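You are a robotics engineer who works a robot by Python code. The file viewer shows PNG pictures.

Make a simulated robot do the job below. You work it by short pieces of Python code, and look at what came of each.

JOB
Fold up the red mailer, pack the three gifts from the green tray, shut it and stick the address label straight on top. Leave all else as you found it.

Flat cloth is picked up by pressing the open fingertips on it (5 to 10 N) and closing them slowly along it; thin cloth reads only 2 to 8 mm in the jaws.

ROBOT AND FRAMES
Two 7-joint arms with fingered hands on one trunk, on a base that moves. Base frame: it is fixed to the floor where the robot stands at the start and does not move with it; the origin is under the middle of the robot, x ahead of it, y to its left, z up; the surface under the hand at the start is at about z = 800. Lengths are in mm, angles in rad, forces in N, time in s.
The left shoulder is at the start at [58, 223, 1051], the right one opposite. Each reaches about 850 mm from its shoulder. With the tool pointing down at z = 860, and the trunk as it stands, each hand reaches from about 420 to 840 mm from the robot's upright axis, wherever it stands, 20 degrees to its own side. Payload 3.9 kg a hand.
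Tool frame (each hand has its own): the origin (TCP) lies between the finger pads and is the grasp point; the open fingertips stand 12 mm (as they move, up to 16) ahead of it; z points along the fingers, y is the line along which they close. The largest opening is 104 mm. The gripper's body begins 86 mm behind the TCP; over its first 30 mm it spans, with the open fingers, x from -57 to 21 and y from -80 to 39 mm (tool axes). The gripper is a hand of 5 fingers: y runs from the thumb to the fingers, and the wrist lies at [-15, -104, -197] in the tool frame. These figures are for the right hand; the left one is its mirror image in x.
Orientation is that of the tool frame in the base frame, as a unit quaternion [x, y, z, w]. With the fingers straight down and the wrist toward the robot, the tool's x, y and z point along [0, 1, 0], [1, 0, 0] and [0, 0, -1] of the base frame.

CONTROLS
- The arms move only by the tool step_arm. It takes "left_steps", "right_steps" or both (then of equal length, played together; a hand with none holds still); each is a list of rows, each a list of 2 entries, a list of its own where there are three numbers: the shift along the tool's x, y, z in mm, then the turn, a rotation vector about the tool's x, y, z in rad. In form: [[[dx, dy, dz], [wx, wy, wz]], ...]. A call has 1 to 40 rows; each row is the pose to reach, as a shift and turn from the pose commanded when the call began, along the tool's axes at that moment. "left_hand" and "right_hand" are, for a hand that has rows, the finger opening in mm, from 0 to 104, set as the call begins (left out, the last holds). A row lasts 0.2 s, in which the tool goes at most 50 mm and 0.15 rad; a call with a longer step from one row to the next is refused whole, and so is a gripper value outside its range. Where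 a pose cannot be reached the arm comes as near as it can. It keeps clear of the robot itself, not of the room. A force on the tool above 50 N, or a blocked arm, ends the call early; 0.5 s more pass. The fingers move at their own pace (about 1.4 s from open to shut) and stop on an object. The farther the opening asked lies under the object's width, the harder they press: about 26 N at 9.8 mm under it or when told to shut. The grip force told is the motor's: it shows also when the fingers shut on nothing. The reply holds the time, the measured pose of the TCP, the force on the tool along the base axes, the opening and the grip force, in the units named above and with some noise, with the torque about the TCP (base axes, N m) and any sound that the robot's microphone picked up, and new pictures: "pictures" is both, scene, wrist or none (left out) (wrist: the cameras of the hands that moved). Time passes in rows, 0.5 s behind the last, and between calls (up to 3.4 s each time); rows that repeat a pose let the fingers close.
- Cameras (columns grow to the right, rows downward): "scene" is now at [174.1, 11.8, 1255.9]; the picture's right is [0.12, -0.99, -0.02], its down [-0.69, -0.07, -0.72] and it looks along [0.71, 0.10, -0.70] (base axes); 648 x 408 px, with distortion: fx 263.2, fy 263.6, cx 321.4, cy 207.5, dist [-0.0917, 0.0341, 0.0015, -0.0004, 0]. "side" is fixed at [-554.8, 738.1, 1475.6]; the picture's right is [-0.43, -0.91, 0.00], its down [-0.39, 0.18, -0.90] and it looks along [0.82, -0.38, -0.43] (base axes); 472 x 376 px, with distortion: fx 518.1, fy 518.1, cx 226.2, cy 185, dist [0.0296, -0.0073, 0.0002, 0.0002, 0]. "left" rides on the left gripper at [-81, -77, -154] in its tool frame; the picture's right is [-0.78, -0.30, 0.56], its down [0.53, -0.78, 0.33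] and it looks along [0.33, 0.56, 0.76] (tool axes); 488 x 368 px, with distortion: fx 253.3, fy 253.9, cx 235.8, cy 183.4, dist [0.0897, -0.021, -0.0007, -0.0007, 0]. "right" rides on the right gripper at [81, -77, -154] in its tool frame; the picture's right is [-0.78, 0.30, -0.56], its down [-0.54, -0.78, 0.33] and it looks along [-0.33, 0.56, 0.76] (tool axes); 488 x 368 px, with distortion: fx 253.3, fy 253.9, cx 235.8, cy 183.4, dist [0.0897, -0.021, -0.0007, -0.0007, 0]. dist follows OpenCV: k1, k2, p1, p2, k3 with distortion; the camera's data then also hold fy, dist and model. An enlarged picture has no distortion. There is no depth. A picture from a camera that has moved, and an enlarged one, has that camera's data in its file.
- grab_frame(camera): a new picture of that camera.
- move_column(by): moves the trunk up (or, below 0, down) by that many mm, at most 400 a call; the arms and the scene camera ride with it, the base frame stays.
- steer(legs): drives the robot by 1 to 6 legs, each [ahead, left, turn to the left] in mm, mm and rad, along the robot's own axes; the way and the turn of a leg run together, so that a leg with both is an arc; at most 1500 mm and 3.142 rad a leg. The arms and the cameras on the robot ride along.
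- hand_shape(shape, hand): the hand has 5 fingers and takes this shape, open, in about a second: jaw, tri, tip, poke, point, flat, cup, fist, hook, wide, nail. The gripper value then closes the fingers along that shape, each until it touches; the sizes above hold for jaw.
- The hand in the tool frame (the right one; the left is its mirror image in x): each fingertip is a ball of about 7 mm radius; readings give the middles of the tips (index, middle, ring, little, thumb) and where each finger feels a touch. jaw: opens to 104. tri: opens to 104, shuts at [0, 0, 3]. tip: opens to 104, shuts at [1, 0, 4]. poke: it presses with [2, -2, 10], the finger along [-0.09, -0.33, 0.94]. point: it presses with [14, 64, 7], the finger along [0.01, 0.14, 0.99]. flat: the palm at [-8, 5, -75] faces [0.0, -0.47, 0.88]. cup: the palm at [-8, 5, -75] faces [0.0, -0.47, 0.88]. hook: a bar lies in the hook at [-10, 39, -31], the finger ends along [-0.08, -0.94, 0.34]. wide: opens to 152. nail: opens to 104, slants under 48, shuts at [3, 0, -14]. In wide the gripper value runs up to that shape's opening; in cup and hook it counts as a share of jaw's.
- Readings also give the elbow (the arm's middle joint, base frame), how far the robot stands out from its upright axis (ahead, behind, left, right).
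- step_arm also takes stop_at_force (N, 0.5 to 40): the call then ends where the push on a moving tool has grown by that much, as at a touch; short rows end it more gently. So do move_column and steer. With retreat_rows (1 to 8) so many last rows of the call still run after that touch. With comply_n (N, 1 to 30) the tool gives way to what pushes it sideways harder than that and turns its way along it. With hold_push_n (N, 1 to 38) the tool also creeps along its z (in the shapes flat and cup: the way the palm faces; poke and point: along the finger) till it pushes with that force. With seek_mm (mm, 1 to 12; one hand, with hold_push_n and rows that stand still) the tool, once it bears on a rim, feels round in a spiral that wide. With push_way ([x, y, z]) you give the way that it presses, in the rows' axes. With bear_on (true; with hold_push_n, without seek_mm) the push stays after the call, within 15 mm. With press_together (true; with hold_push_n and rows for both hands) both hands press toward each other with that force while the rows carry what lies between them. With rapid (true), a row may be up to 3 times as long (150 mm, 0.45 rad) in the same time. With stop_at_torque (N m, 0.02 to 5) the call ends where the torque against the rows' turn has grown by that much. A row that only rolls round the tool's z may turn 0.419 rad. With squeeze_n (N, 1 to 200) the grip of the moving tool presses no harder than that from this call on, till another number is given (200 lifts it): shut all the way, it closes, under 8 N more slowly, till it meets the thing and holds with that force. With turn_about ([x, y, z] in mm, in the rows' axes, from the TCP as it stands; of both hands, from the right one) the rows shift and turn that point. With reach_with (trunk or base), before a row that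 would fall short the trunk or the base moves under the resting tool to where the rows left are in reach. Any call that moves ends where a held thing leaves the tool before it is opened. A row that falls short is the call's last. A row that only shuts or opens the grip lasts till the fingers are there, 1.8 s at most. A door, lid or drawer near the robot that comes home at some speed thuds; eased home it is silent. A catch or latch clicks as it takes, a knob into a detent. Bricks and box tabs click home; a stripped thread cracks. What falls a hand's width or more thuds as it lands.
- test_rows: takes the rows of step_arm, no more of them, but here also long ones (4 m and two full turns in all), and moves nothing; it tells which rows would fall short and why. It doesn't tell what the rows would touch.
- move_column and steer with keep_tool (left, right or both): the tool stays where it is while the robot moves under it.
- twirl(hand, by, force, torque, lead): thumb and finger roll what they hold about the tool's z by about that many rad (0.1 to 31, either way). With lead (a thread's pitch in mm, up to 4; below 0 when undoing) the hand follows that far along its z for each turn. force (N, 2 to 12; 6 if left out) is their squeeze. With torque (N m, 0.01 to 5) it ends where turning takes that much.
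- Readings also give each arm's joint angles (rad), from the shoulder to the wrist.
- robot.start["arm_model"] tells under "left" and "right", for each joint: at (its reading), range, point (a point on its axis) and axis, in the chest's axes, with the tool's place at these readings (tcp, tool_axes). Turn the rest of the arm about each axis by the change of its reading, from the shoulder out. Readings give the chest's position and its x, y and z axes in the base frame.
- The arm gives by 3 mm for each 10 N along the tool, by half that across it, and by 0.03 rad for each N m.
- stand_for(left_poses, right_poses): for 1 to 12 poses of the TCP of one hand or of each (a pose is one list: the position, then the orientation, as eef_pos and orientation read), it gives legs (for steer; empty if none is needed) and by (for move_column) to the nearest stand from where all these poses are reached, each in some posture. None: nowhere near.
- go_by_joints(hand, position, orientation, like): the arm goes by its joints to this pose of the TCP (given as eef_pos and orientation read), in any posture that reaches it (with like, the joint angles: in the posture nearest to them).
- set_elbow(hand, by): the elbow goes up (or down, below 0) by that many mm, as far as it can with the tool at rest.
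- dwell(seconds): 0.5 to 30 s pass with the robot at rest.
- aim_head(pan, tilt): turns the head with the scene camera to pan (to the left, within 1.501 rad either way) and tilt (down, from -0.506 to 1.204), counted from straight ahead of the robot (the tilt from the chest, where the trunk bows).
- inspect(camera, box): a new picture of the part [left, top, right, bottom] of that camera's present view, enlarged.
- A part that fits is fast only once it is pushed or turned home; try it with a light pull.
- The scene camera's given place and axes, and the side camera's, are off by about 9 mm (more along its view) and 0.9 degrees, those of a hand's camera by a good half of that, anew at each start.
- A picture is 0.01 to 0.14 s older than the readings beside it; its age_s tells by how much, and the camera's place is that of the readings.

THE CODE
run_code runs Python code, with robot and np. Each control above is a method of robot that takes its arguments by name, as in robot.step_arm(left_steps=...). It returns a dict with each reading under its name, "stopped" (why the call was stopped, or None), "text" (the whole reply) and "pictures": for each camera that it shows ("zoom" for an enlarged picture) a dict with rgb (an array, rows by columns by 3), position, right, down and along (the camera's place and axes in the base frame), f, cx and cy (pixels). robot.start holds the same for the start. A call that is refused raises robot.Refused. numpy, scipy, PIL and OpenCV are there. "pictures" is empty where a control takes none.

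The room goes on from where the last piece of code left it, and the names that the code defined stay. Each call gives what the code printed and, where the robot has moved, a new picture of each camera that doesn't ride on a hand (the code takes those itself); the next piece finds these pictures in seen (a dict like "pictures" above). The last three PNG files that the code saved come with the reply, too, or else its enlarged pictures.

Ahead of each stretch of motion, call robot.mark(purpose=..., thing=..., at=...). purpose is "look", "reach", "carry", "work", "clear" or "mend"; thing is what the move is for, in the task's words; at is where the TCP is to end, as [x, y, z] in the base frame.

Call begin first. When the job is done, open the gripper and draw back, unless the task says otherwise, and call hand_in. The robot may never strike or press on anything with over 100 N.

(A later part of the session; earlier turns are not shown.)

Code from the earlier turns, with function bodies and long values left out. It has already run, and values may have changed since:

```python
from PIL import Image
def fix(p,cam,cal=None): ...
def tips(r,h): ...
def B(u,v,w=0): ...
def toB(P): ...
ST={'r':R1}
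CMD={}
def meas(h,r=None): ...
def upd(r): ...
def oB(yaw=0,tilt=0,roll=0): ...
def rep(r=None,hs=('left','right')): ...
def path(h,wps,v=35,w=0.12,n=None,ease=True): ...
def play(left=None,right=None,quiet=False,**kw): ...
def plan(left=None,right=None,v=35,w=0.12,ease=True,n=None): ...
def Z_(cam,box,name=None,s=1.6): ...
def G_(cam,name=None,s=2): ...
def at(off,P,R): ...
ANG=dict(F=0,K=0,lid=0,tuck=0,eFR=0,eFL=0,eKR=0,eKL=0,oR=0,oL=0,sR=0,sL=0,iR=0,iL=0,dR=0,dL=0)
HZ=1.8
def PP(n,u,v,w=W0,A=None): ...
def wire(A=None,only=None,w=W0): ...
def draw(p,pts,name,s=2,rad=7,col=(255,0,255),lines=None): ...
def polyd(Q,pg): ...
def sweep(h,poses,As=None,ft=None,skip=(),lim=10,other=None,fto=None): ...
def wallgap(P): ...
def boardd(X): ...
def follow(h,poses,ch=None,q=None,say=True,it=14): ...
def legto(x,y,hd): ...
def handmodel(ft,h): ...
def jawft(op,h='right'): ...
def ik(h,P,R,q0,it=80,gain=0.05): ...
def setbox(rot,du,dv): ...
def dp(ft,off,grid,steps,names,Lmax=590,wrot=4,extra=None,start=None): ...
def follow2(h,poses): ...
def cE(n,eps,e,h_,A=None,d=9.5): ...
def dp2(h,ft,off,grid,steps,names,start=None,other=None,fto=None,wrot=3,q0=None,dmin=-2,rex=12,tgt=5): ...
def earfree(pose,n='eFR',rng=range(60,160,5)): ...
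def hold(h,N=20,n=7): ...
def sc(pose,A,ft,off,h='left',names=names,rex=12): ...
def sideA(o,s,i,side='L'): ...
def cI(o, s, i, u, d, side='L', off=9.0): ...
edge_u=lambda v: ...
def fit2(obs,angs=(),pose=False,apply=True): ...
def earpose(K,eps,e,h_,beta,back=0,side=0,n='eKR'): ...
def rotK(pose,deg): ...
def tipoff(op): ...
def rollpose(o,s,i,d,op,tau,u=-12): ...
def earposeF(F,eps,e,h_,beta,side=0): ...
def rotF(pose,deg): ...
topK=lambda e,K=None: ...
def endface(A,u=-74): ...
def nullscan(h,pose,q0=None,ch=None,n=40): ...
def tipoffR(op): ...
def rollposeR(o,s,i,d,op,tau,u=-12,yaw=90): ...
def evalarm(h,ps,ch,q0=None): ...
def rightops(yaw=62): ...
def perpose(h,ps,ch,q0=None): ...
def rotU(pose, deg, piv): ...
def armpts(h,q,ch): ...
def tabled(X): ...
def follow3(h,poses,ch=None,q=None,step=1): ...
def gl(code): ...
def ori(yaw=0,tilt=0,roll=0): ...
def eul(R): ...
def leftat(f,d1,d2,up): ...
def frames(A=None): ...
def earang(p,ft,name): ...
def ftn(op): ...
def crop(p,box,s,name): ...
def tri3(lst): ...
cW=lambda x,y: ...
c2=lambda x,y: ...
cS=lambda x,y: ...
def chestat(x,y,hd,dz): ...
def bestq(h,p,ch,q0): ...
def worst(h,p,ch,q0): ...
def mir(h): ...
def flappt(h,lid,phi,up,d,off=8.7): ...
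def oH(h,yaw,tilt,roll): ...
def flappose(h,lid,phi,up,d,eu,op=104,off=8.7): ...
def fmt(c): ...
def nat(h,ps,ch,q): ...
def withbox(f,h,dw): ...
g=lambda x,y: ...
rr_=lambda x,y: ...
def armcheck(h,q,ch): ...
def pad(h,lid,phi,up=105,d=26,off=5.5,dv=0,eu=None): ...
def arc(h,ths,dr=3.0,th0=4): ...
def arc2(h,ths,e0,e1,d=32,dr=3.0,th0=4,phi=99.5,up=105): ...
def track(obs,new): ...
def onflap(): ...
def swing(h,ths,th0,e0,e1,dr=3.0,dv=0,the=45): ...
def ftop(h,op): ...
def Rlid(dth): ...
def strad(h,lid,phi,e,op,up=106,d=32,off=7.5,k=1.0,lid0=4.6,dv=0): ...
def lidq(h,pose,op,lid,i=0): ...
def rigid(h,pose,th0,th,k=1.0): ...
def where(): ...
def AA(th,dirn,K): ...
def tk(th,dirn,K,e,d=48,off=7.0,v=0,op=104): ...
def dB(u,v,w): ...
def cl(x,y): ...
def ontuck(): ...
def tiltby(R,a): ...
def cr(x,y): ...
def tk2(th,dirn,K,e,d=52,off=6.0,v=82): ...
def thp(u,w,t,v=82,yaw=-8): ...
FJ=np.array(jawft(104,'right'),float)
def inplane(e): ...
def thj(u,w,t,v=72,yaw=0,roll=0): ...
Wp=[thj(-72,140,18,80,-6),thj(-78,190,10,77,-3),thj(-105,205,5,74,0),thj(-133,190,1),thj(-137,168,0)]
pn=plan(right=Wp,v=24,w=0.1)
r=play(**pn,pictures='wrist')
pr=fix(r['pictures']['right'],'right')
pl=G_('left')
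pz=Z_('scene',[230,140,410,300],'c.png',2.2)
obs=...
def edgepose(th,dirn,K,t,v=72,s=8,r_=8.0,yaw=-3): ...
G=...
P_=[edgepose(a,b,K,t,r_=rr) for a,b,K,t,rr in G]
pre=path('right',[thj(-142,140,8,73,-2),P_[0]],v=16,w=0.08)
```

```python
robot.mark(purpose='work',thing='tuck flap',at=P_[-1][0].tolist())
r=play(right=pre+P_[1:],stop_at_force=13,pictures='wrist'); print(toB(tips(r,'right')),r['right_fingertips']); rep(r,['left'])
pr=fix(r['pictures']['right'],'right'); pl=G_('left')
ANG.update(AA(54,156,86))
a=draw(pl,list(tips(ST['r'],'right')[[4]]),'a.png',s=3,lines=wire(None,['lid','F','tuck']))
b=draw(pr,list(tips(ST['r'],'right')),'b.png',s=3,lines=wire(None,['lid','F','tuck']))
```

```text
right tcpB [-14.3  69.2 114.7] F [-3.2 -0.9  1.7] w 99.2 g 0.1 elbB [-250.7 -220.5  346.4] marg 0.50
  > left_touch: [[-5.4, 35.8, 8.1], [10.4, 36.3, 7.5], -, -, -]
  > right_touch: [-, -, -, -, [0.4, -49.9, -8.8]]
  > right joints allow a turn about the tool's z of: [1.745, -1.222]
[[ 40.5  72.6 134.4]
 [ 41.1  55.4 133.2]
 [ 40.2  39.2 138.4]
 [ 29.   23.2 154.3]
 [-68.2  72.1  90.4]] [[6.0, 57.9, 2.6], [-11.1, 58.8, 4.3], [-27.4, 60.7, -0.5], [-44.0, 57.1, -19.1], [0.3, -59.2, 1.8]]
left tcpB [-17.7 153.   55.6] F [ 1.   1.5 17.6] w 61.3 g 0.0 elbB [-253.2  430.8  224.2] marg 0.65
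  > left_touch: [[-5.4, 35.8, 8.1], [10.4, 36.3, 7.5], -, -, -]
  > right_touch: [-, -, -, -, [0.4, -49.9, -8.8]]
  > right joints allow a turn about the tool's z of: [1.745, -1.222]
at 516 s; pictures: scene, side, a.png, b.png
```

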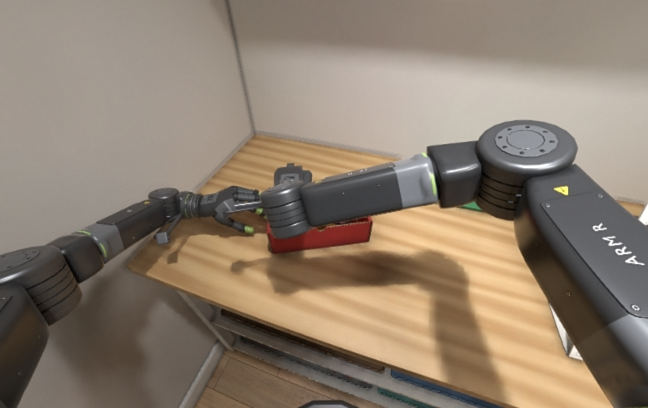

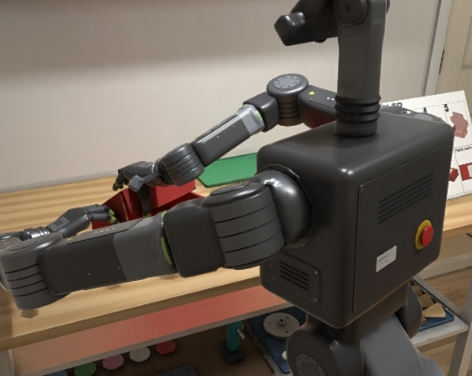

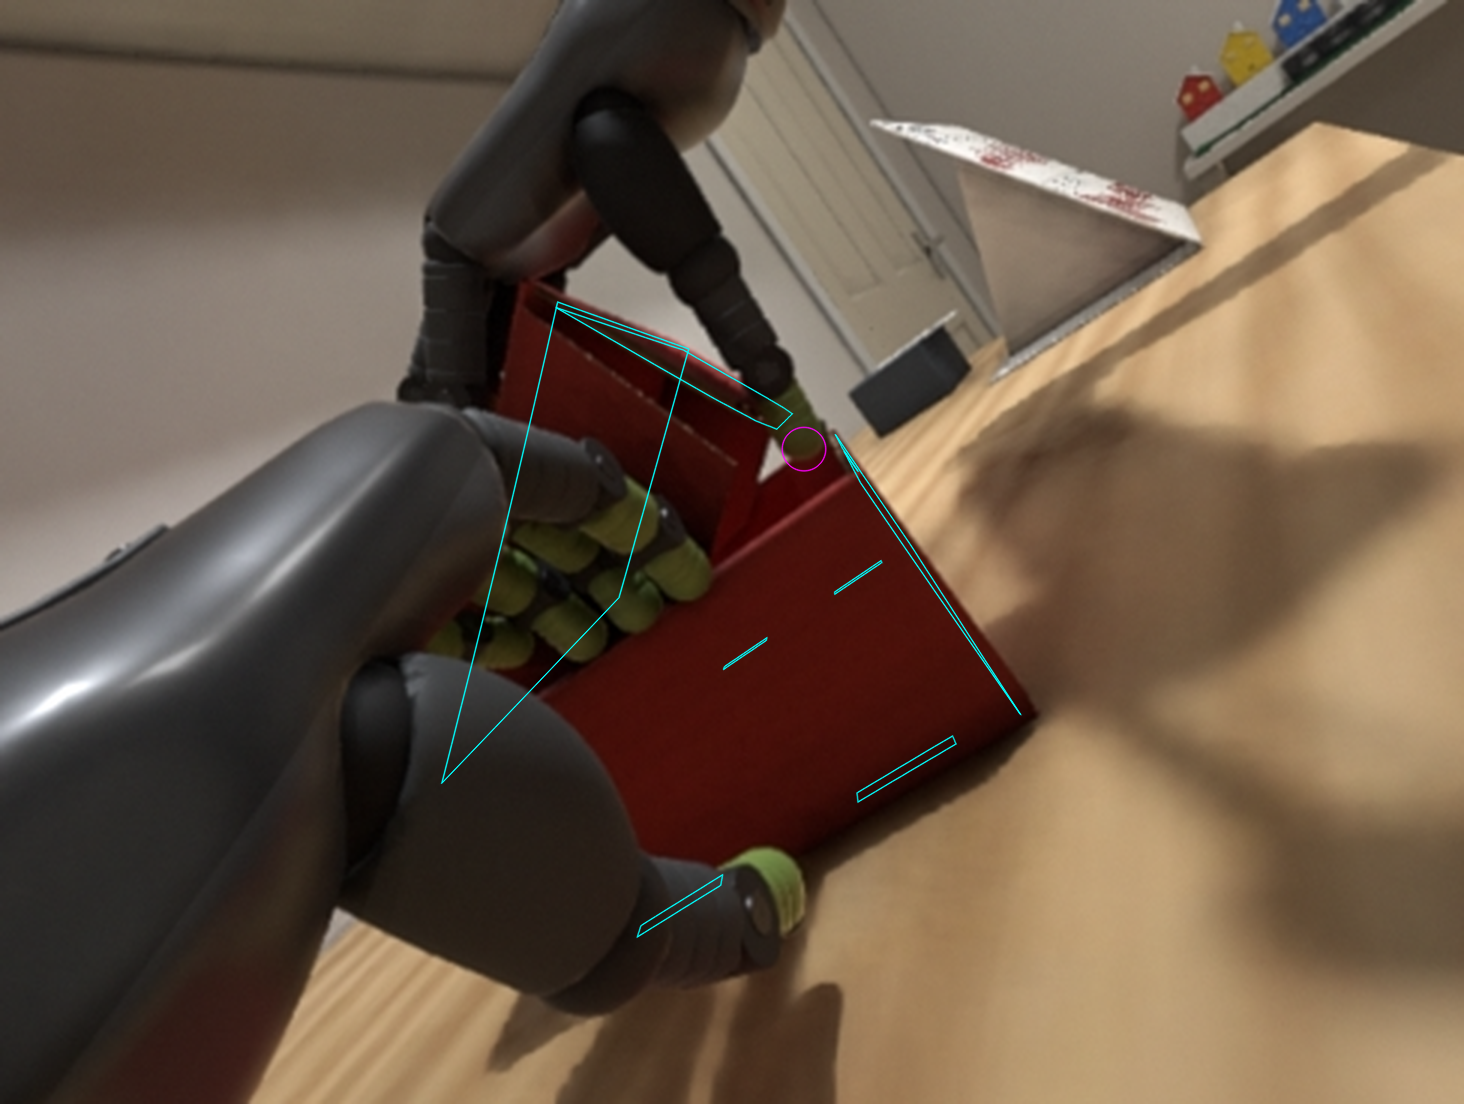

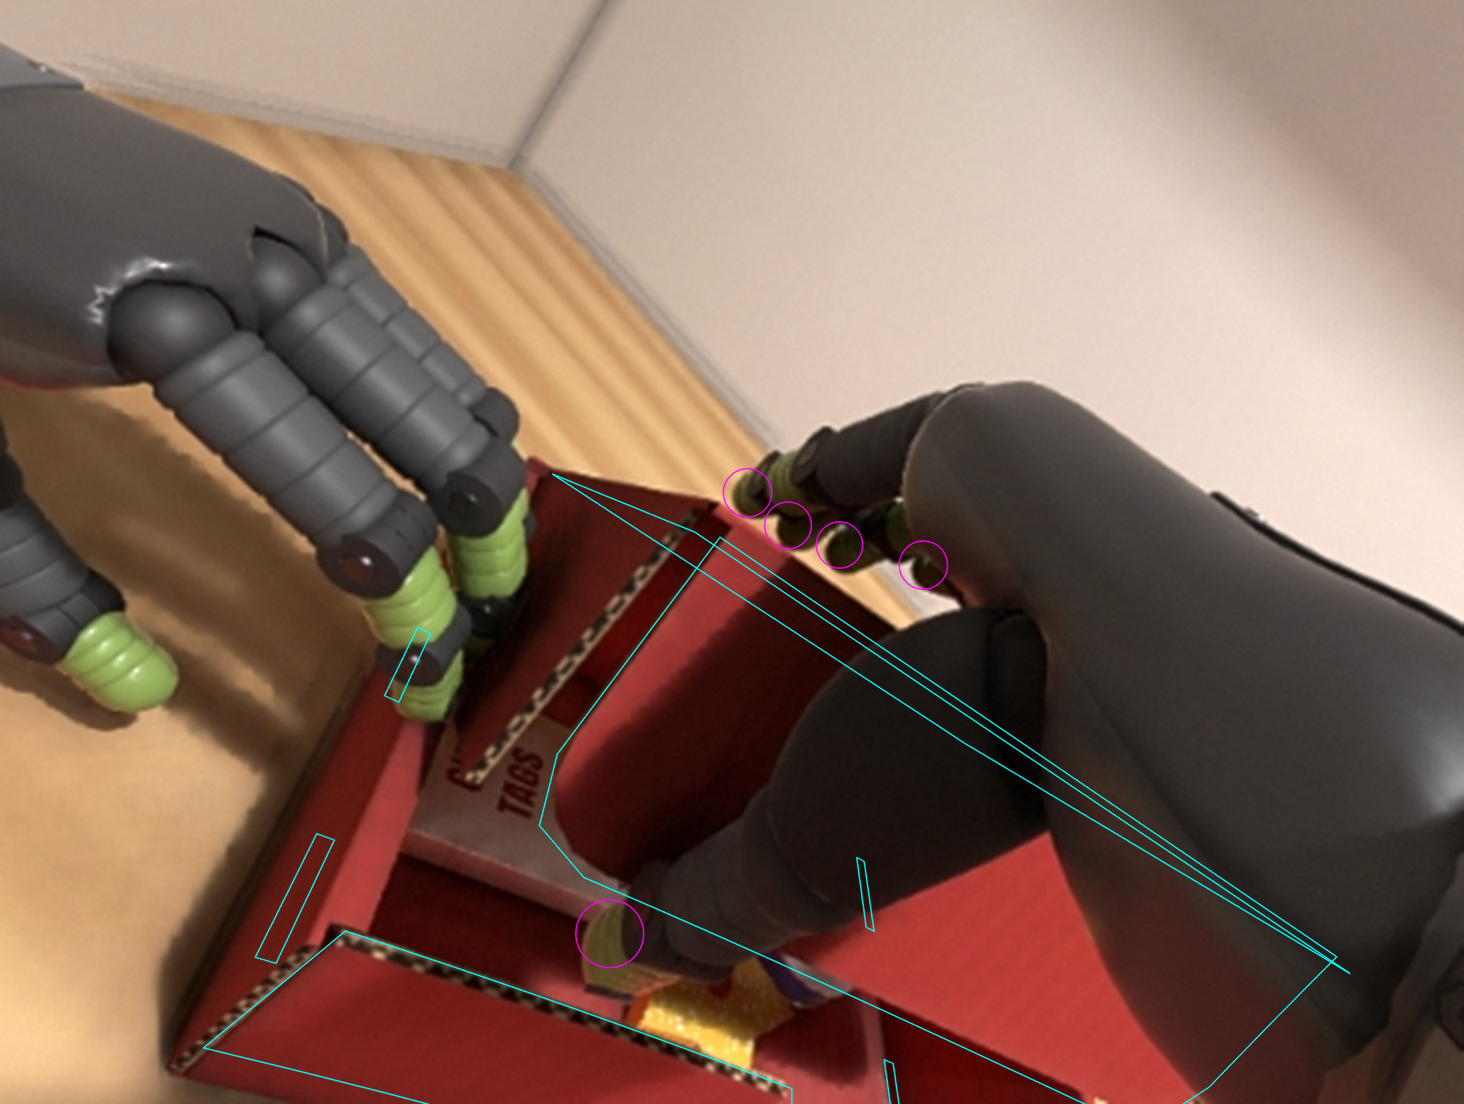

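```python
P,R=CMD['right']; print(eul(R),toB(P+R@FJ[4]))
F2=np.array(jawft(66,'right'),float); T0=toB(P+R@FJ[4])
Q=[]
for s,t,du,dw in[(0.35,22,0,0.5),(0.7,22,-1,1),(1,21,-2,1.5),(1,19.5,-3,2),(1,18,-4,2),(1,17,-5,2)]:
    Q.append(at(FJ[4]*(1-s)+F2[4]*s,B(T0[0]+du,T0[1],T0[2]+dw),oB(-3,t,0)))
print([toB(Q[-1][0]+Q[-1][1]@x).round(0).tolist() for x in F2])
sweep('right',Q[-1:],[AA(68,172,86)],F2,lim=9,other=meas('left'),fto=np.array(ST['r']['left_fingertips']))
robot.mark(purpose='work',thing='lid and tuck flap',at=Q[-1][0].tolist())
r=play(right=Q,right_hand=66,pictures='wrist'); print(toB(tips(r,'right')),r['right_fingertips']); rep(r,['left'])
pr=fix(r['pictures']['right'],'right'); pl=G_('left')
ANG.update(AA(67,171,86))
a=draw(pl,list(tips(ST['r'],'right')[[4]]),'a.png',s=3,lines=wire(None,['lid','F','tuck']))
b=draw(pr,list(tips(ST['r'],'right')),'b.png',s=3,lines=wire(None,['lid','F','tuck']))
```

```text
[-3. 22.  0.] [-68.4  71.9  93.6]
[[4.0, 74.0, 118.0], [4.0, 57.0, 118.0], [2.0, 41.0, 121.0], [-4.0, 26.0, 137.0], [-73.0, 72.0, 96.0]]
right {'idxT/lid': (0.6, 0), 'midT/lid': (0.6, 0), 'thT/tuck': (2.2, 0), 'ringT/lid': (3.1, 0), 'th/tuck': (5.6, 0), 'idx/lid': (6.6, 0), 'mid/lid': (6.6, 0)} hands (39, 'ring', 'idxT', 0)
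right tcpB [-33.   70.5 112.3] F [ 4.1 -1.4  1.6] w 44.5 g 4.1 elbB [-247.8 -227.   344.9] marg 0.51
  > left_touch: [[-5.9, 36.2, 7.7], [10.8, 35.1, 6.7], -, -, -]
  > right_touch: [[4.7, 26.9, 7.9], [-14.6, 31.8, 12.2], -, -, [-0.9, -18.7, 2.0]]
  > right joints allow a turn about the tool's z of: [1.92, -1.047]
[[ -3.   75.2 118.5]
 [ -0.2  58.2 119.3]
 [  2.3  42.3 124. ]
 [-11.4  27.3 133. ]
 [-55.9  71.8 102. ]] [[6.2, 30.2, 3.5], [-10.6, 33.9, 3.8], [-26.3, 38.6, 0.4], [-42.0, 29.2, -12.2], [0.1, -25.0, 2.6]]
left tcpB [-18.1 152.5  55.8] F [-0.4  0.4 18. ] w 61.1 g 0.2 elbB [-253.2  430.8  224.2] marg 0.64
  > left_touch: [[-5.9, 36.2, 7.7], [10.8, 35.1, 6.7], -, -, -]
  > right_touch: [[4.7, 26.9, 7.9], [-14.6, 31.8, 12.2], -, -, [-0.9, -18.7, 2.0]]
  > right joints allow a turn about the tool's z of: [1.92, -1.047]
at 518 s; pictures: scene, side, a.png, b.png
```

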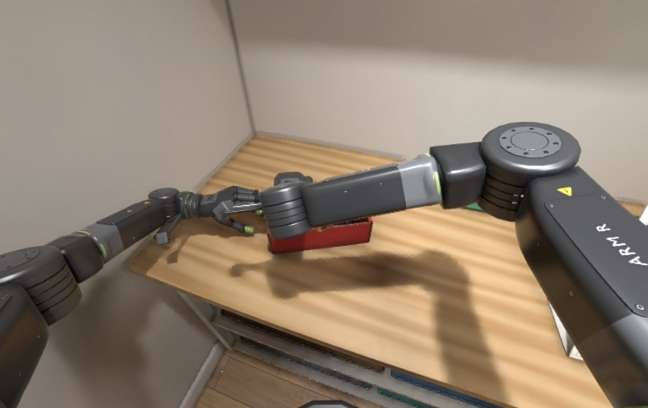

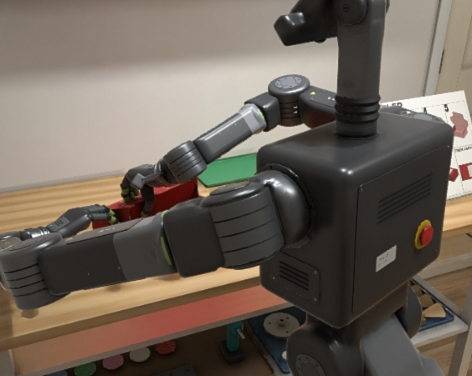

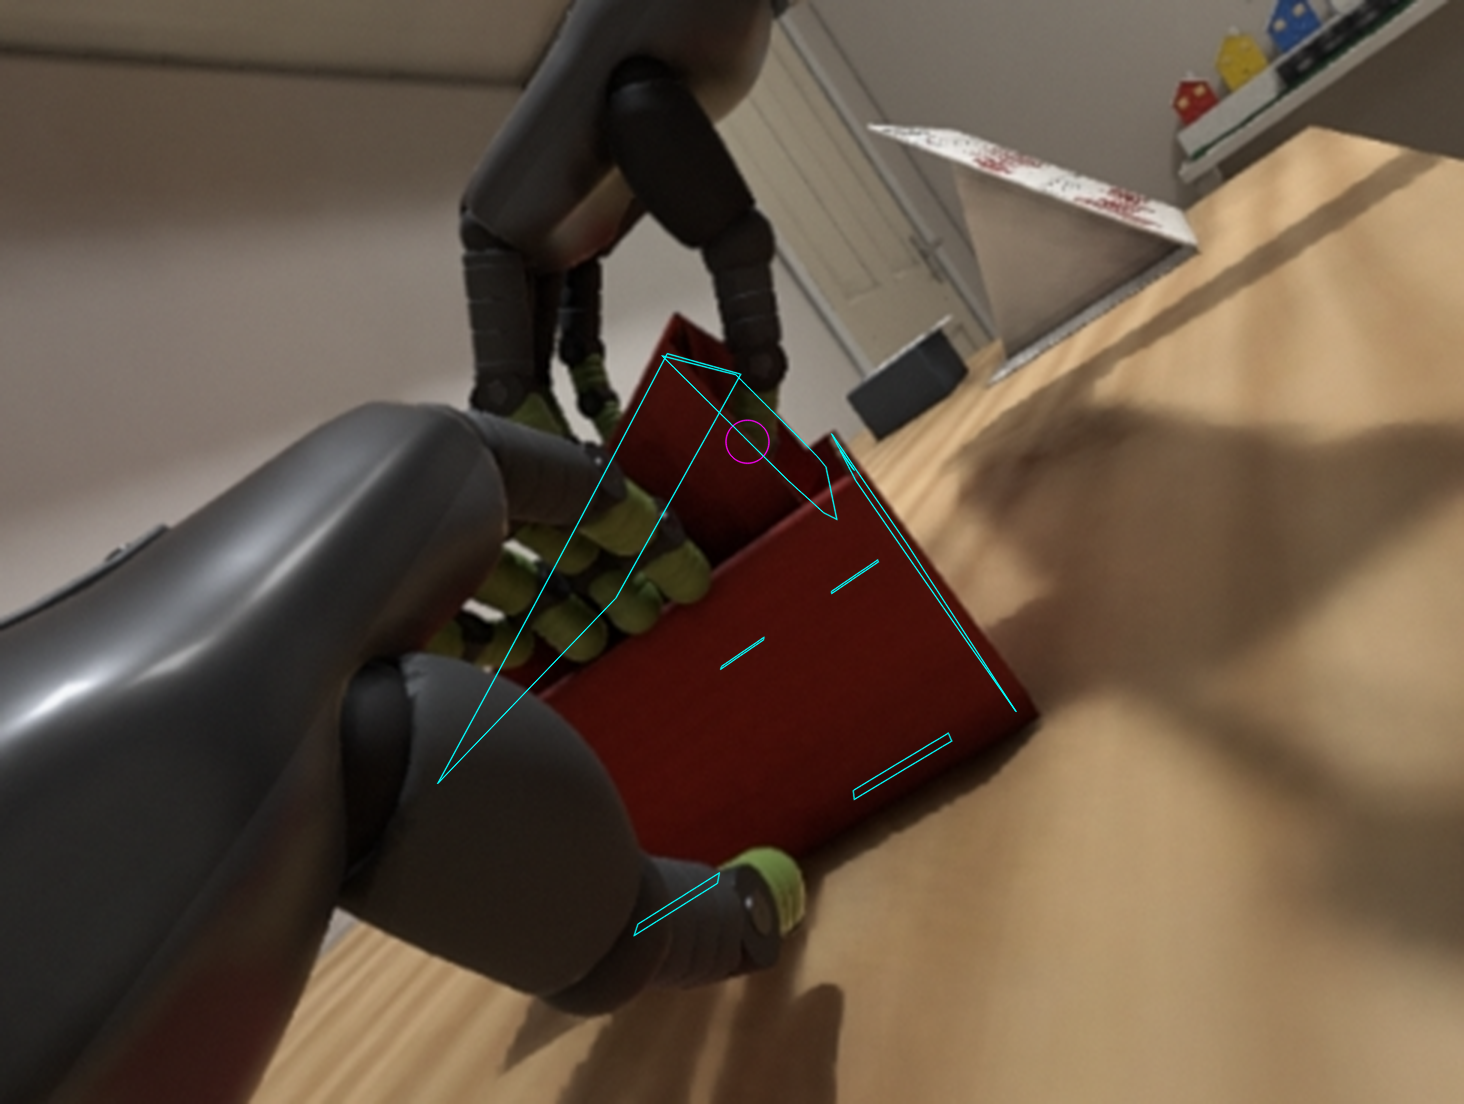

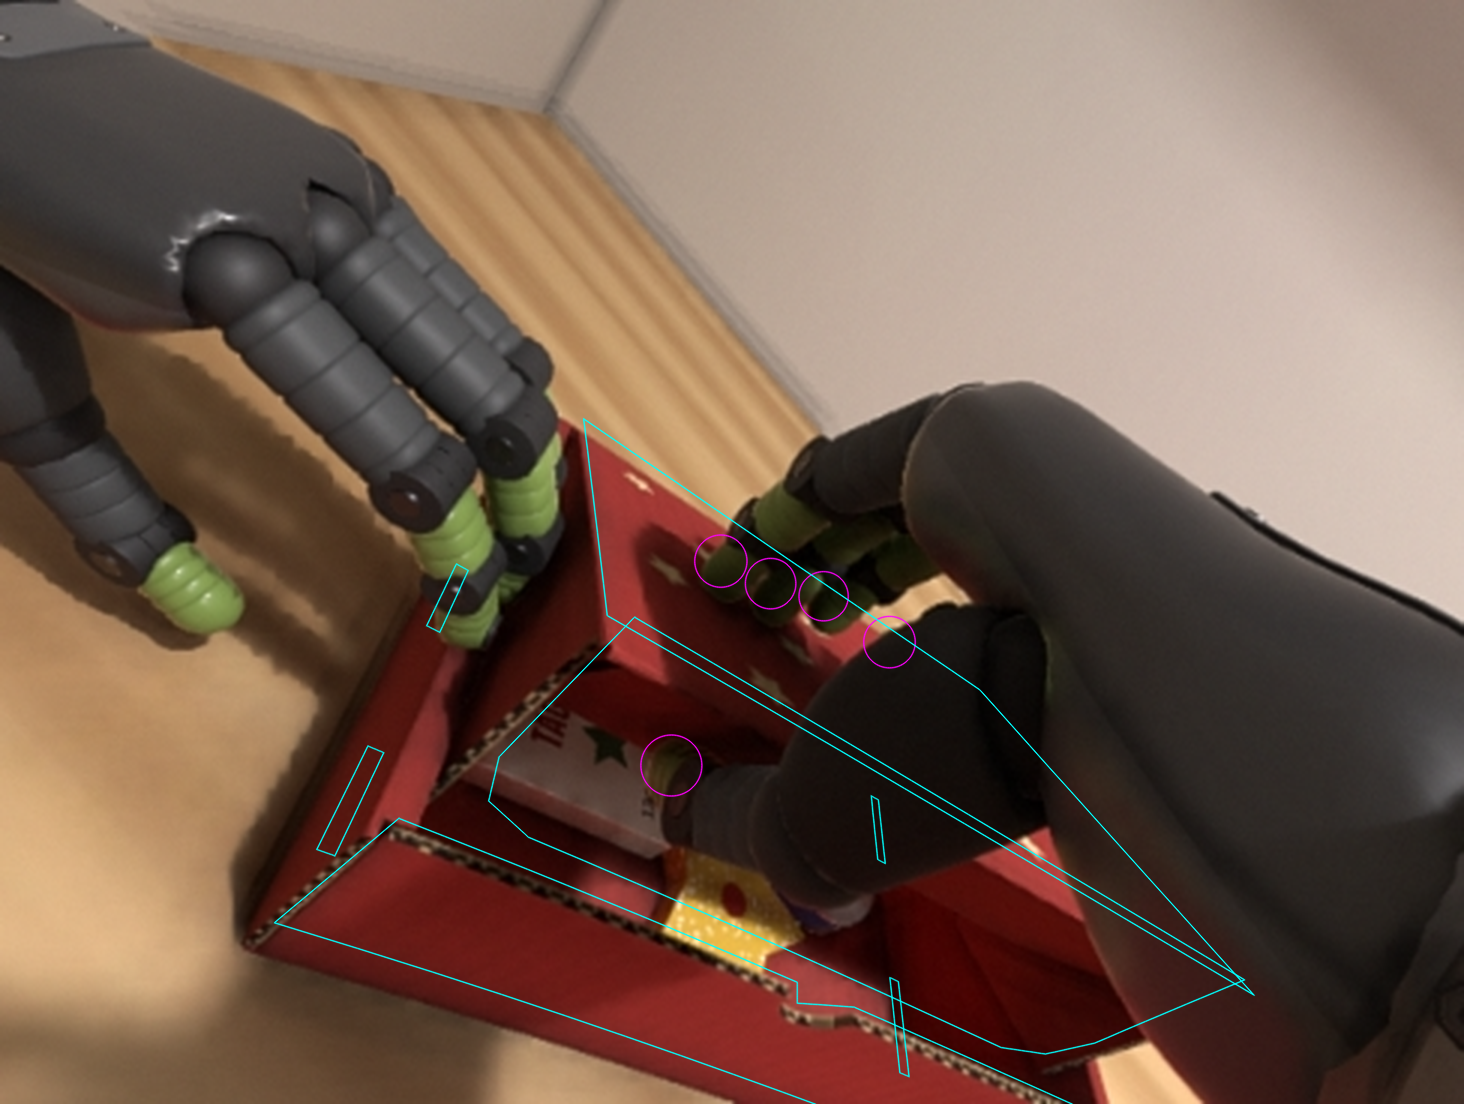

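```python
ANG.update(AA(66,205,94))
obs=[(pl,(676,314),3,'lid',(301,110.7,1.0)),(pl,(1040,716),3,'base',(-79,122.5,0)),(pl,(835,431),3,'F',(-151.7,-118,1.8)),
(pr,(597,657),3,'lid',(301,110.7,0.3)),(pr,(581,434),3,'lid',(151.5,110.7,0.3)),(pr,(390,830),3,'F',(-151.7,118,1.8)),(pr,(246,946),3,'base',(-79,122.5,0)),(pr,(562,420),3,'oL',(78,198,0.3)),(pr,(430,798),3,'dL',(272,176,1.8))]
fit2(obs,('lid','K','F'),True)
for ph in(130,140,150): ANG['tuck']=ph; ontuck()
ANG['tuck']=140
b=draw(pr,list(tips(ST['r'],'right')),'b.png',s=3,lines=wire(None,['lid','F','tuck','dL']))
pl2=G_('left'); Image.fromarray(np.clip(pl2['rgb']*2.2,0,255).astype(np.uint8)).crop((160,70,320,220)).resize((1280,1200),Image.BICUBIC).save('a.png')
```

```text
box [566.3 411.1 800. ] 22.84 {'lid': 63.9, 'K': 92.6, 'F': 90.8} res [3.  2.4 1.7 3.2 2.  1.7 1.8 5.6 2.4]
thumb on tuck d,v,off [36.2 72.3 -1.1] [-52.6  72.3 102. ]
hinge [73.1 -0.  76.7] crease [-63.9  -0.  136.4] tip [-44.4   0.   70.3] Ftop [-75.4   0.   77. ]
thumb on tuck d,v,off [35.9 72.3  5.2] [-52.6  72.3 102. ]
hinge [73.1 -0.  76.7] crease [-63.9  -0.  136.4] tip [-33.2  -0.   74.7] Ftop [-75.4   0.   77. ]
thumb on tuck d,v,off [34.4 72.3 11.4] [-52.6  72.3 102. ]
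hinge [73.1 -0.  76.7] crease [-63.9  -0.  136.4] tip [-22.9   0.   80.9] Ftop [-75.4   0.   77. ]
at 519 s; pictures: b.png, a.png
```

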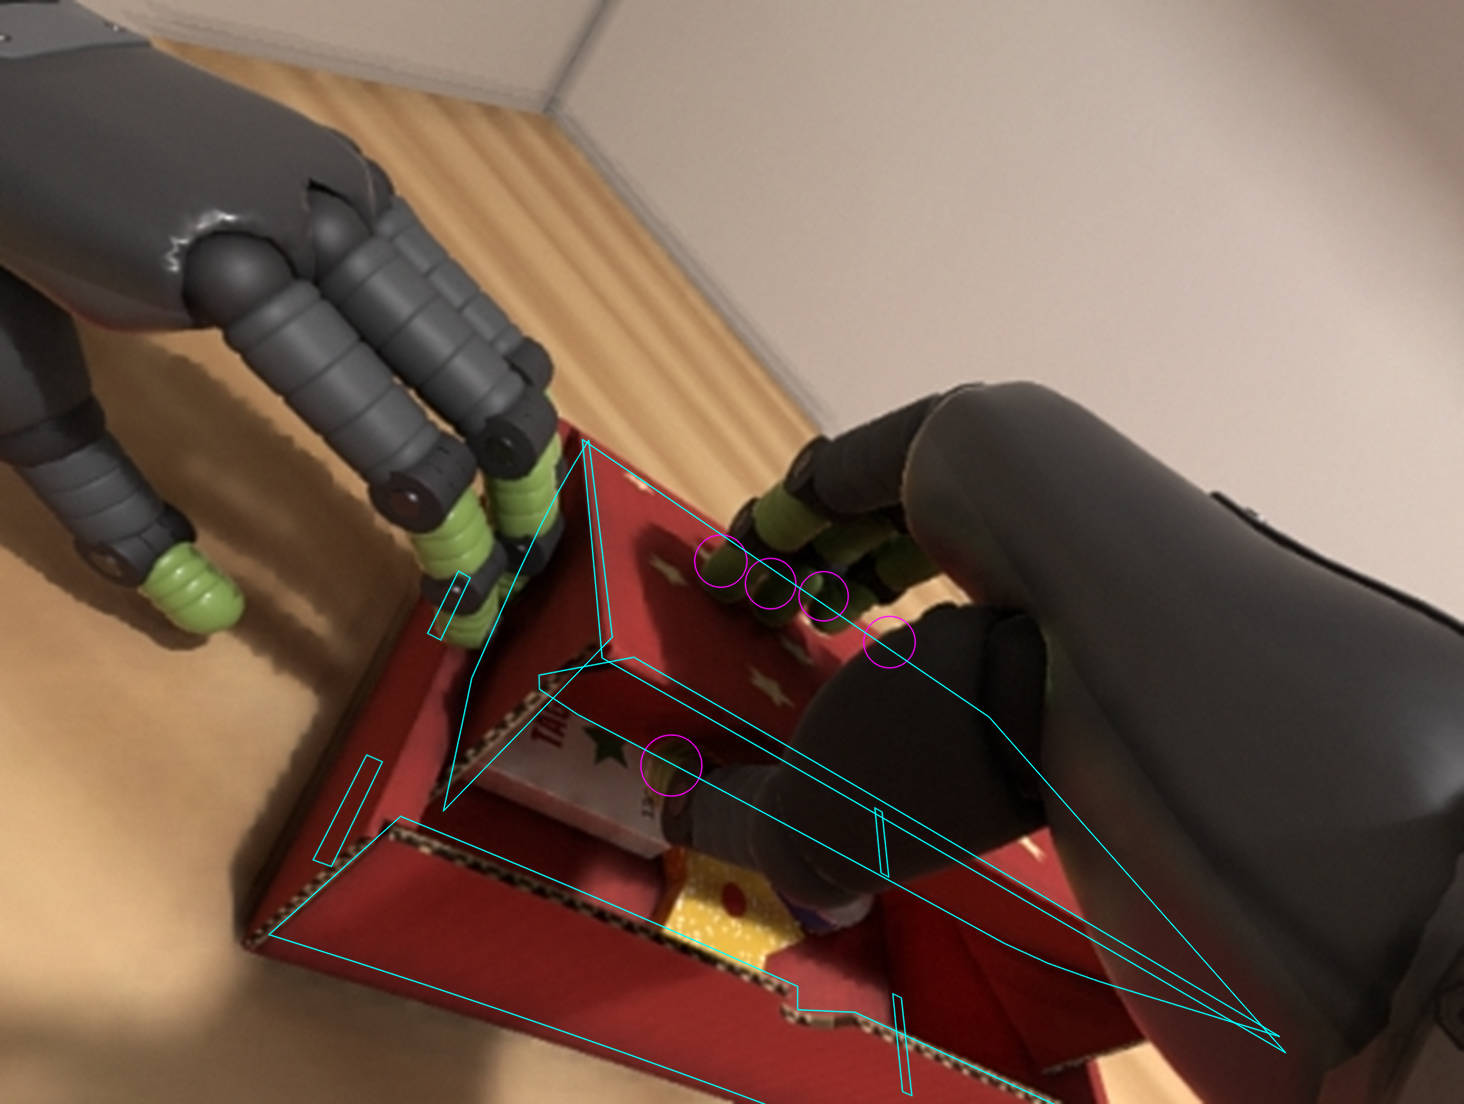

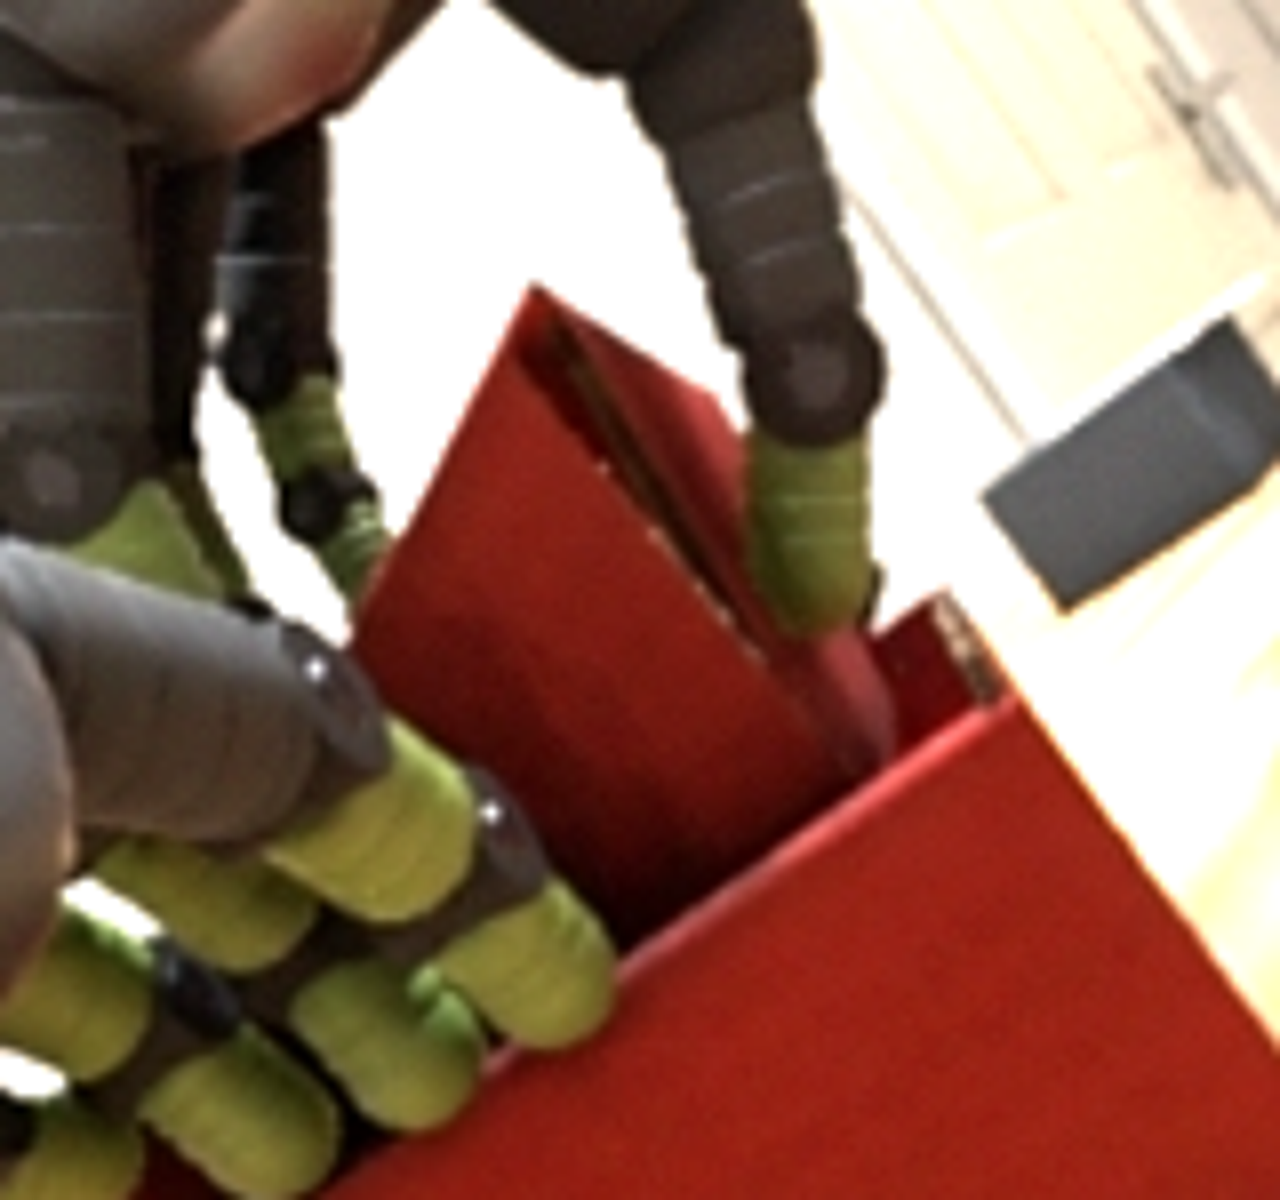

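```python
ims=[]
q=dict(pl2); q['rgb']=np.clip(pl2['rgb']*2.0,0,255).astype(np.uint8)
for ph in(120,140):
    ANG['tuck']=ph
    im=draw(q,list(tips(ST['r'],'right')[[4]]),None,s=6,lines=wire(None,['lid','F','tuck','dL'])); ims.append(im[90*6:220*6,190*6:310*6])
Image.fromarray(np.hstack(ims)).save('a.png')
```

```text
at 519 s; pictures: a.png
```

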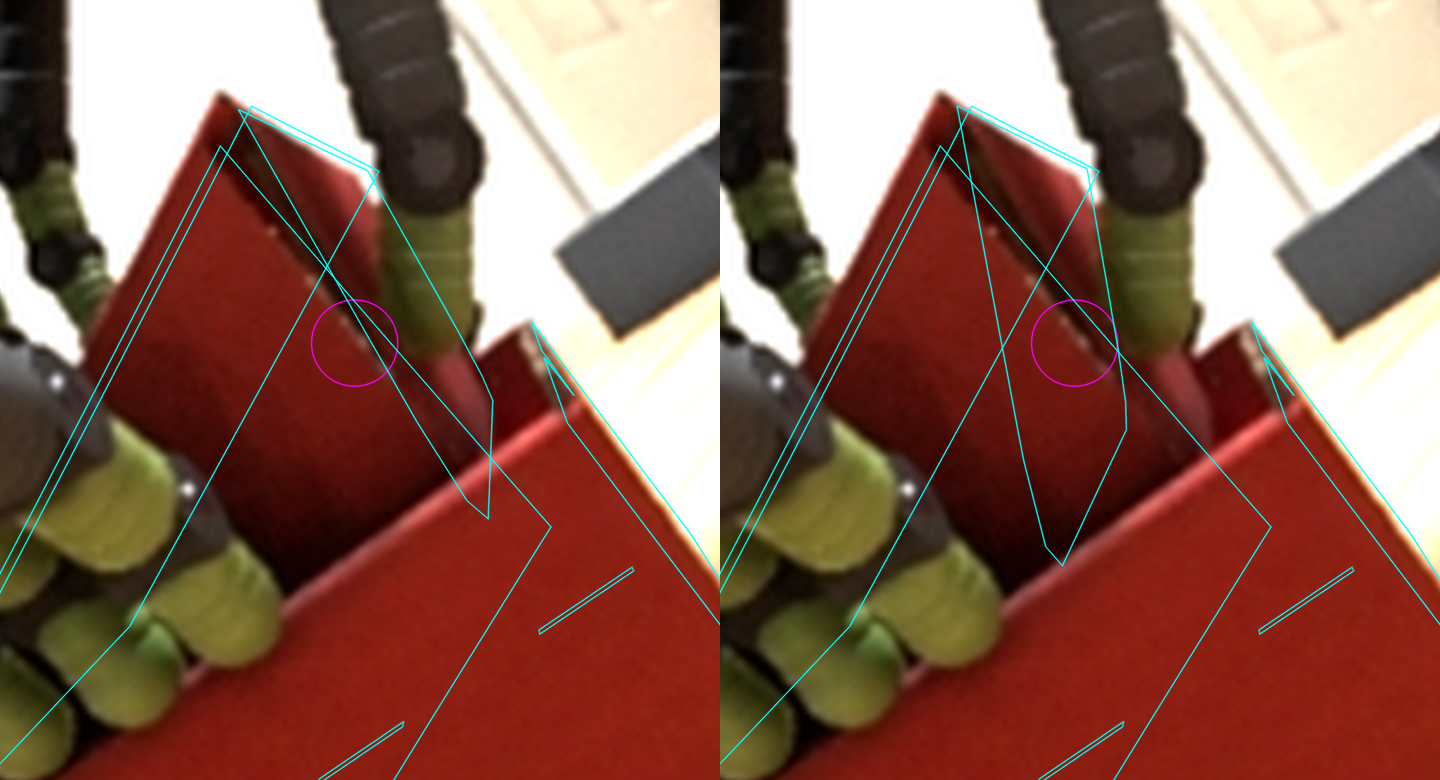

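```python
ANG.update(lid=63.9,tuck=118)
P,R=CMD['right']; print([toB(P+R@x).round(0).tolist() for x in F2])
def fg(u,w,t,v=72,yaw=-2): return at(F2[0],B(u,v,w),oB(yaw,t,0))
S=[(-2,116.5,17),(-11,115.5,17),(-20,114.5,17.5),(-27,111,18),(-31,106,19),(-33,100,21),(-34,95,23),(-34,90.5,24),(-34,87,25),(-34,84.5,25)]
Q=[fg(*s) for s in S]
As=[AA(t,176,91) for t in(68,70.5,73,76,79,82,85,87.5,89.5,90.5)]
sweep('right',Q,As,F2,lim=9,other=meas('left'),fto=np.array(ST['r']['left_fingertips'])); follow3('right',Q)
print([toB(p+R@F2[4]).round(0).tolist() for p,R in Q])
robot.mark(purpose='work',thing='lid of the mailer',at=Q[-1][0].tolist())
r=play(right=Q,stop_at_force=14,pictures='wrist'); print(toB(tips(r,'right')),r['right_fingertips']); rep(r,['left'])
pr=fix(r['pictures']['right'],'right'); pl=G_('left')
ANG.update(AA(90,180,90))
a=draw(pl,list(tips(ST['r'],'right')[[4]]),'a.png',s=3,lines=wire(None,['lid','F']))
b=draw(pr,[],'b.png',s=3)
```

```text
[[7.0, 76.0, 118.0], [7.0, 58.0, 118.0], [6.0, 42.0, 121.0], [0.0, 27.0, 137.0], [-70.0, 72.0, 96.0]]
right {'idxT/lid': (-0.8, 1), 'midT/lid': (-0.8, 1), 'ringT/lid': (2.0, 1), 'thT/tuck': (4.1, 0), 'idx/lid': (5.2, 1), 'mid/lid': (5.3, 1), 'th/tuck': (7.2, 0), 'ring/lid': (8.0, 1)} hands (40, 'idx', 'idx', 8)
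right 0.53/194/216 0.53/193/215 0.53/192/213 0.53/192/207 0.53/191/199 0.52/192/186 0.50/193/174 0.50/194/165 0.49/194/158 0.49/194/156 elbow [ 429.3  109.4 1116.3]
[[-79.0, 68.0, 94.0], [-88.0, 68.0, 93.0], [-97.0, 68.0, 92.0], [-104.0, 68.0, 87.0], [-107.0, 68.0, 81.0], [-109.0, 68.0, 72.0], [-109.0, 68.0, 65.0], [-108.0, 68.0, 59.0], [-107.0, 68.0, 54.0], [-107.0, 68.0, 52.0]]
right tcpB [-52.9  68.8 107.8] F [ 0.1 -0.  -0.2] w 66.1 g 0.1 elbB [-246.5 -233.7  343.7] marg 0.53
  > left_touch: [[-6.0, 36.2, 8.1], [10.7, 34.9, 7.0], -, -, -]
  > right joints allow a turn about the tool's z of: [1.745, -1.222]
  > stopped in row 4 (right hand): the held thing left the tool; the commanded pose is now the measured one
[[-14.1  73.2 116.3]
 [-12.1  56.2 116.3]
 [-15.   40.7 119.9]
 [-19.4  24.6 132. ]
 [-89.8  70.4  92.4]] [[5.9, 39.4, 3.7], [-11.0, 41.9, 4.4], [-26.6, 40.8, 0.3], [-42.8, 40.9, -12.4], [0.2, -39.9, 3.4]]
left tcpB [-16.  153.5  56. ] F [-0.2  1.1 18.1] w 61.1 g 0.1 elbB [-252.5  430.8  222.9] marg 0.64
  > left_touch: [[-6.0, 36.2, 8.1], [10.7, 34.9, 7.0], -, -, -]
  > right joints allow a turn about the tool's z of: [1.745, -1.222]
  > stopped in row 4 (right hand): the held thing left the tool; the commanded pose is now the measured one
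at 520 s; pictures: scene, side, a.png, b.png
```

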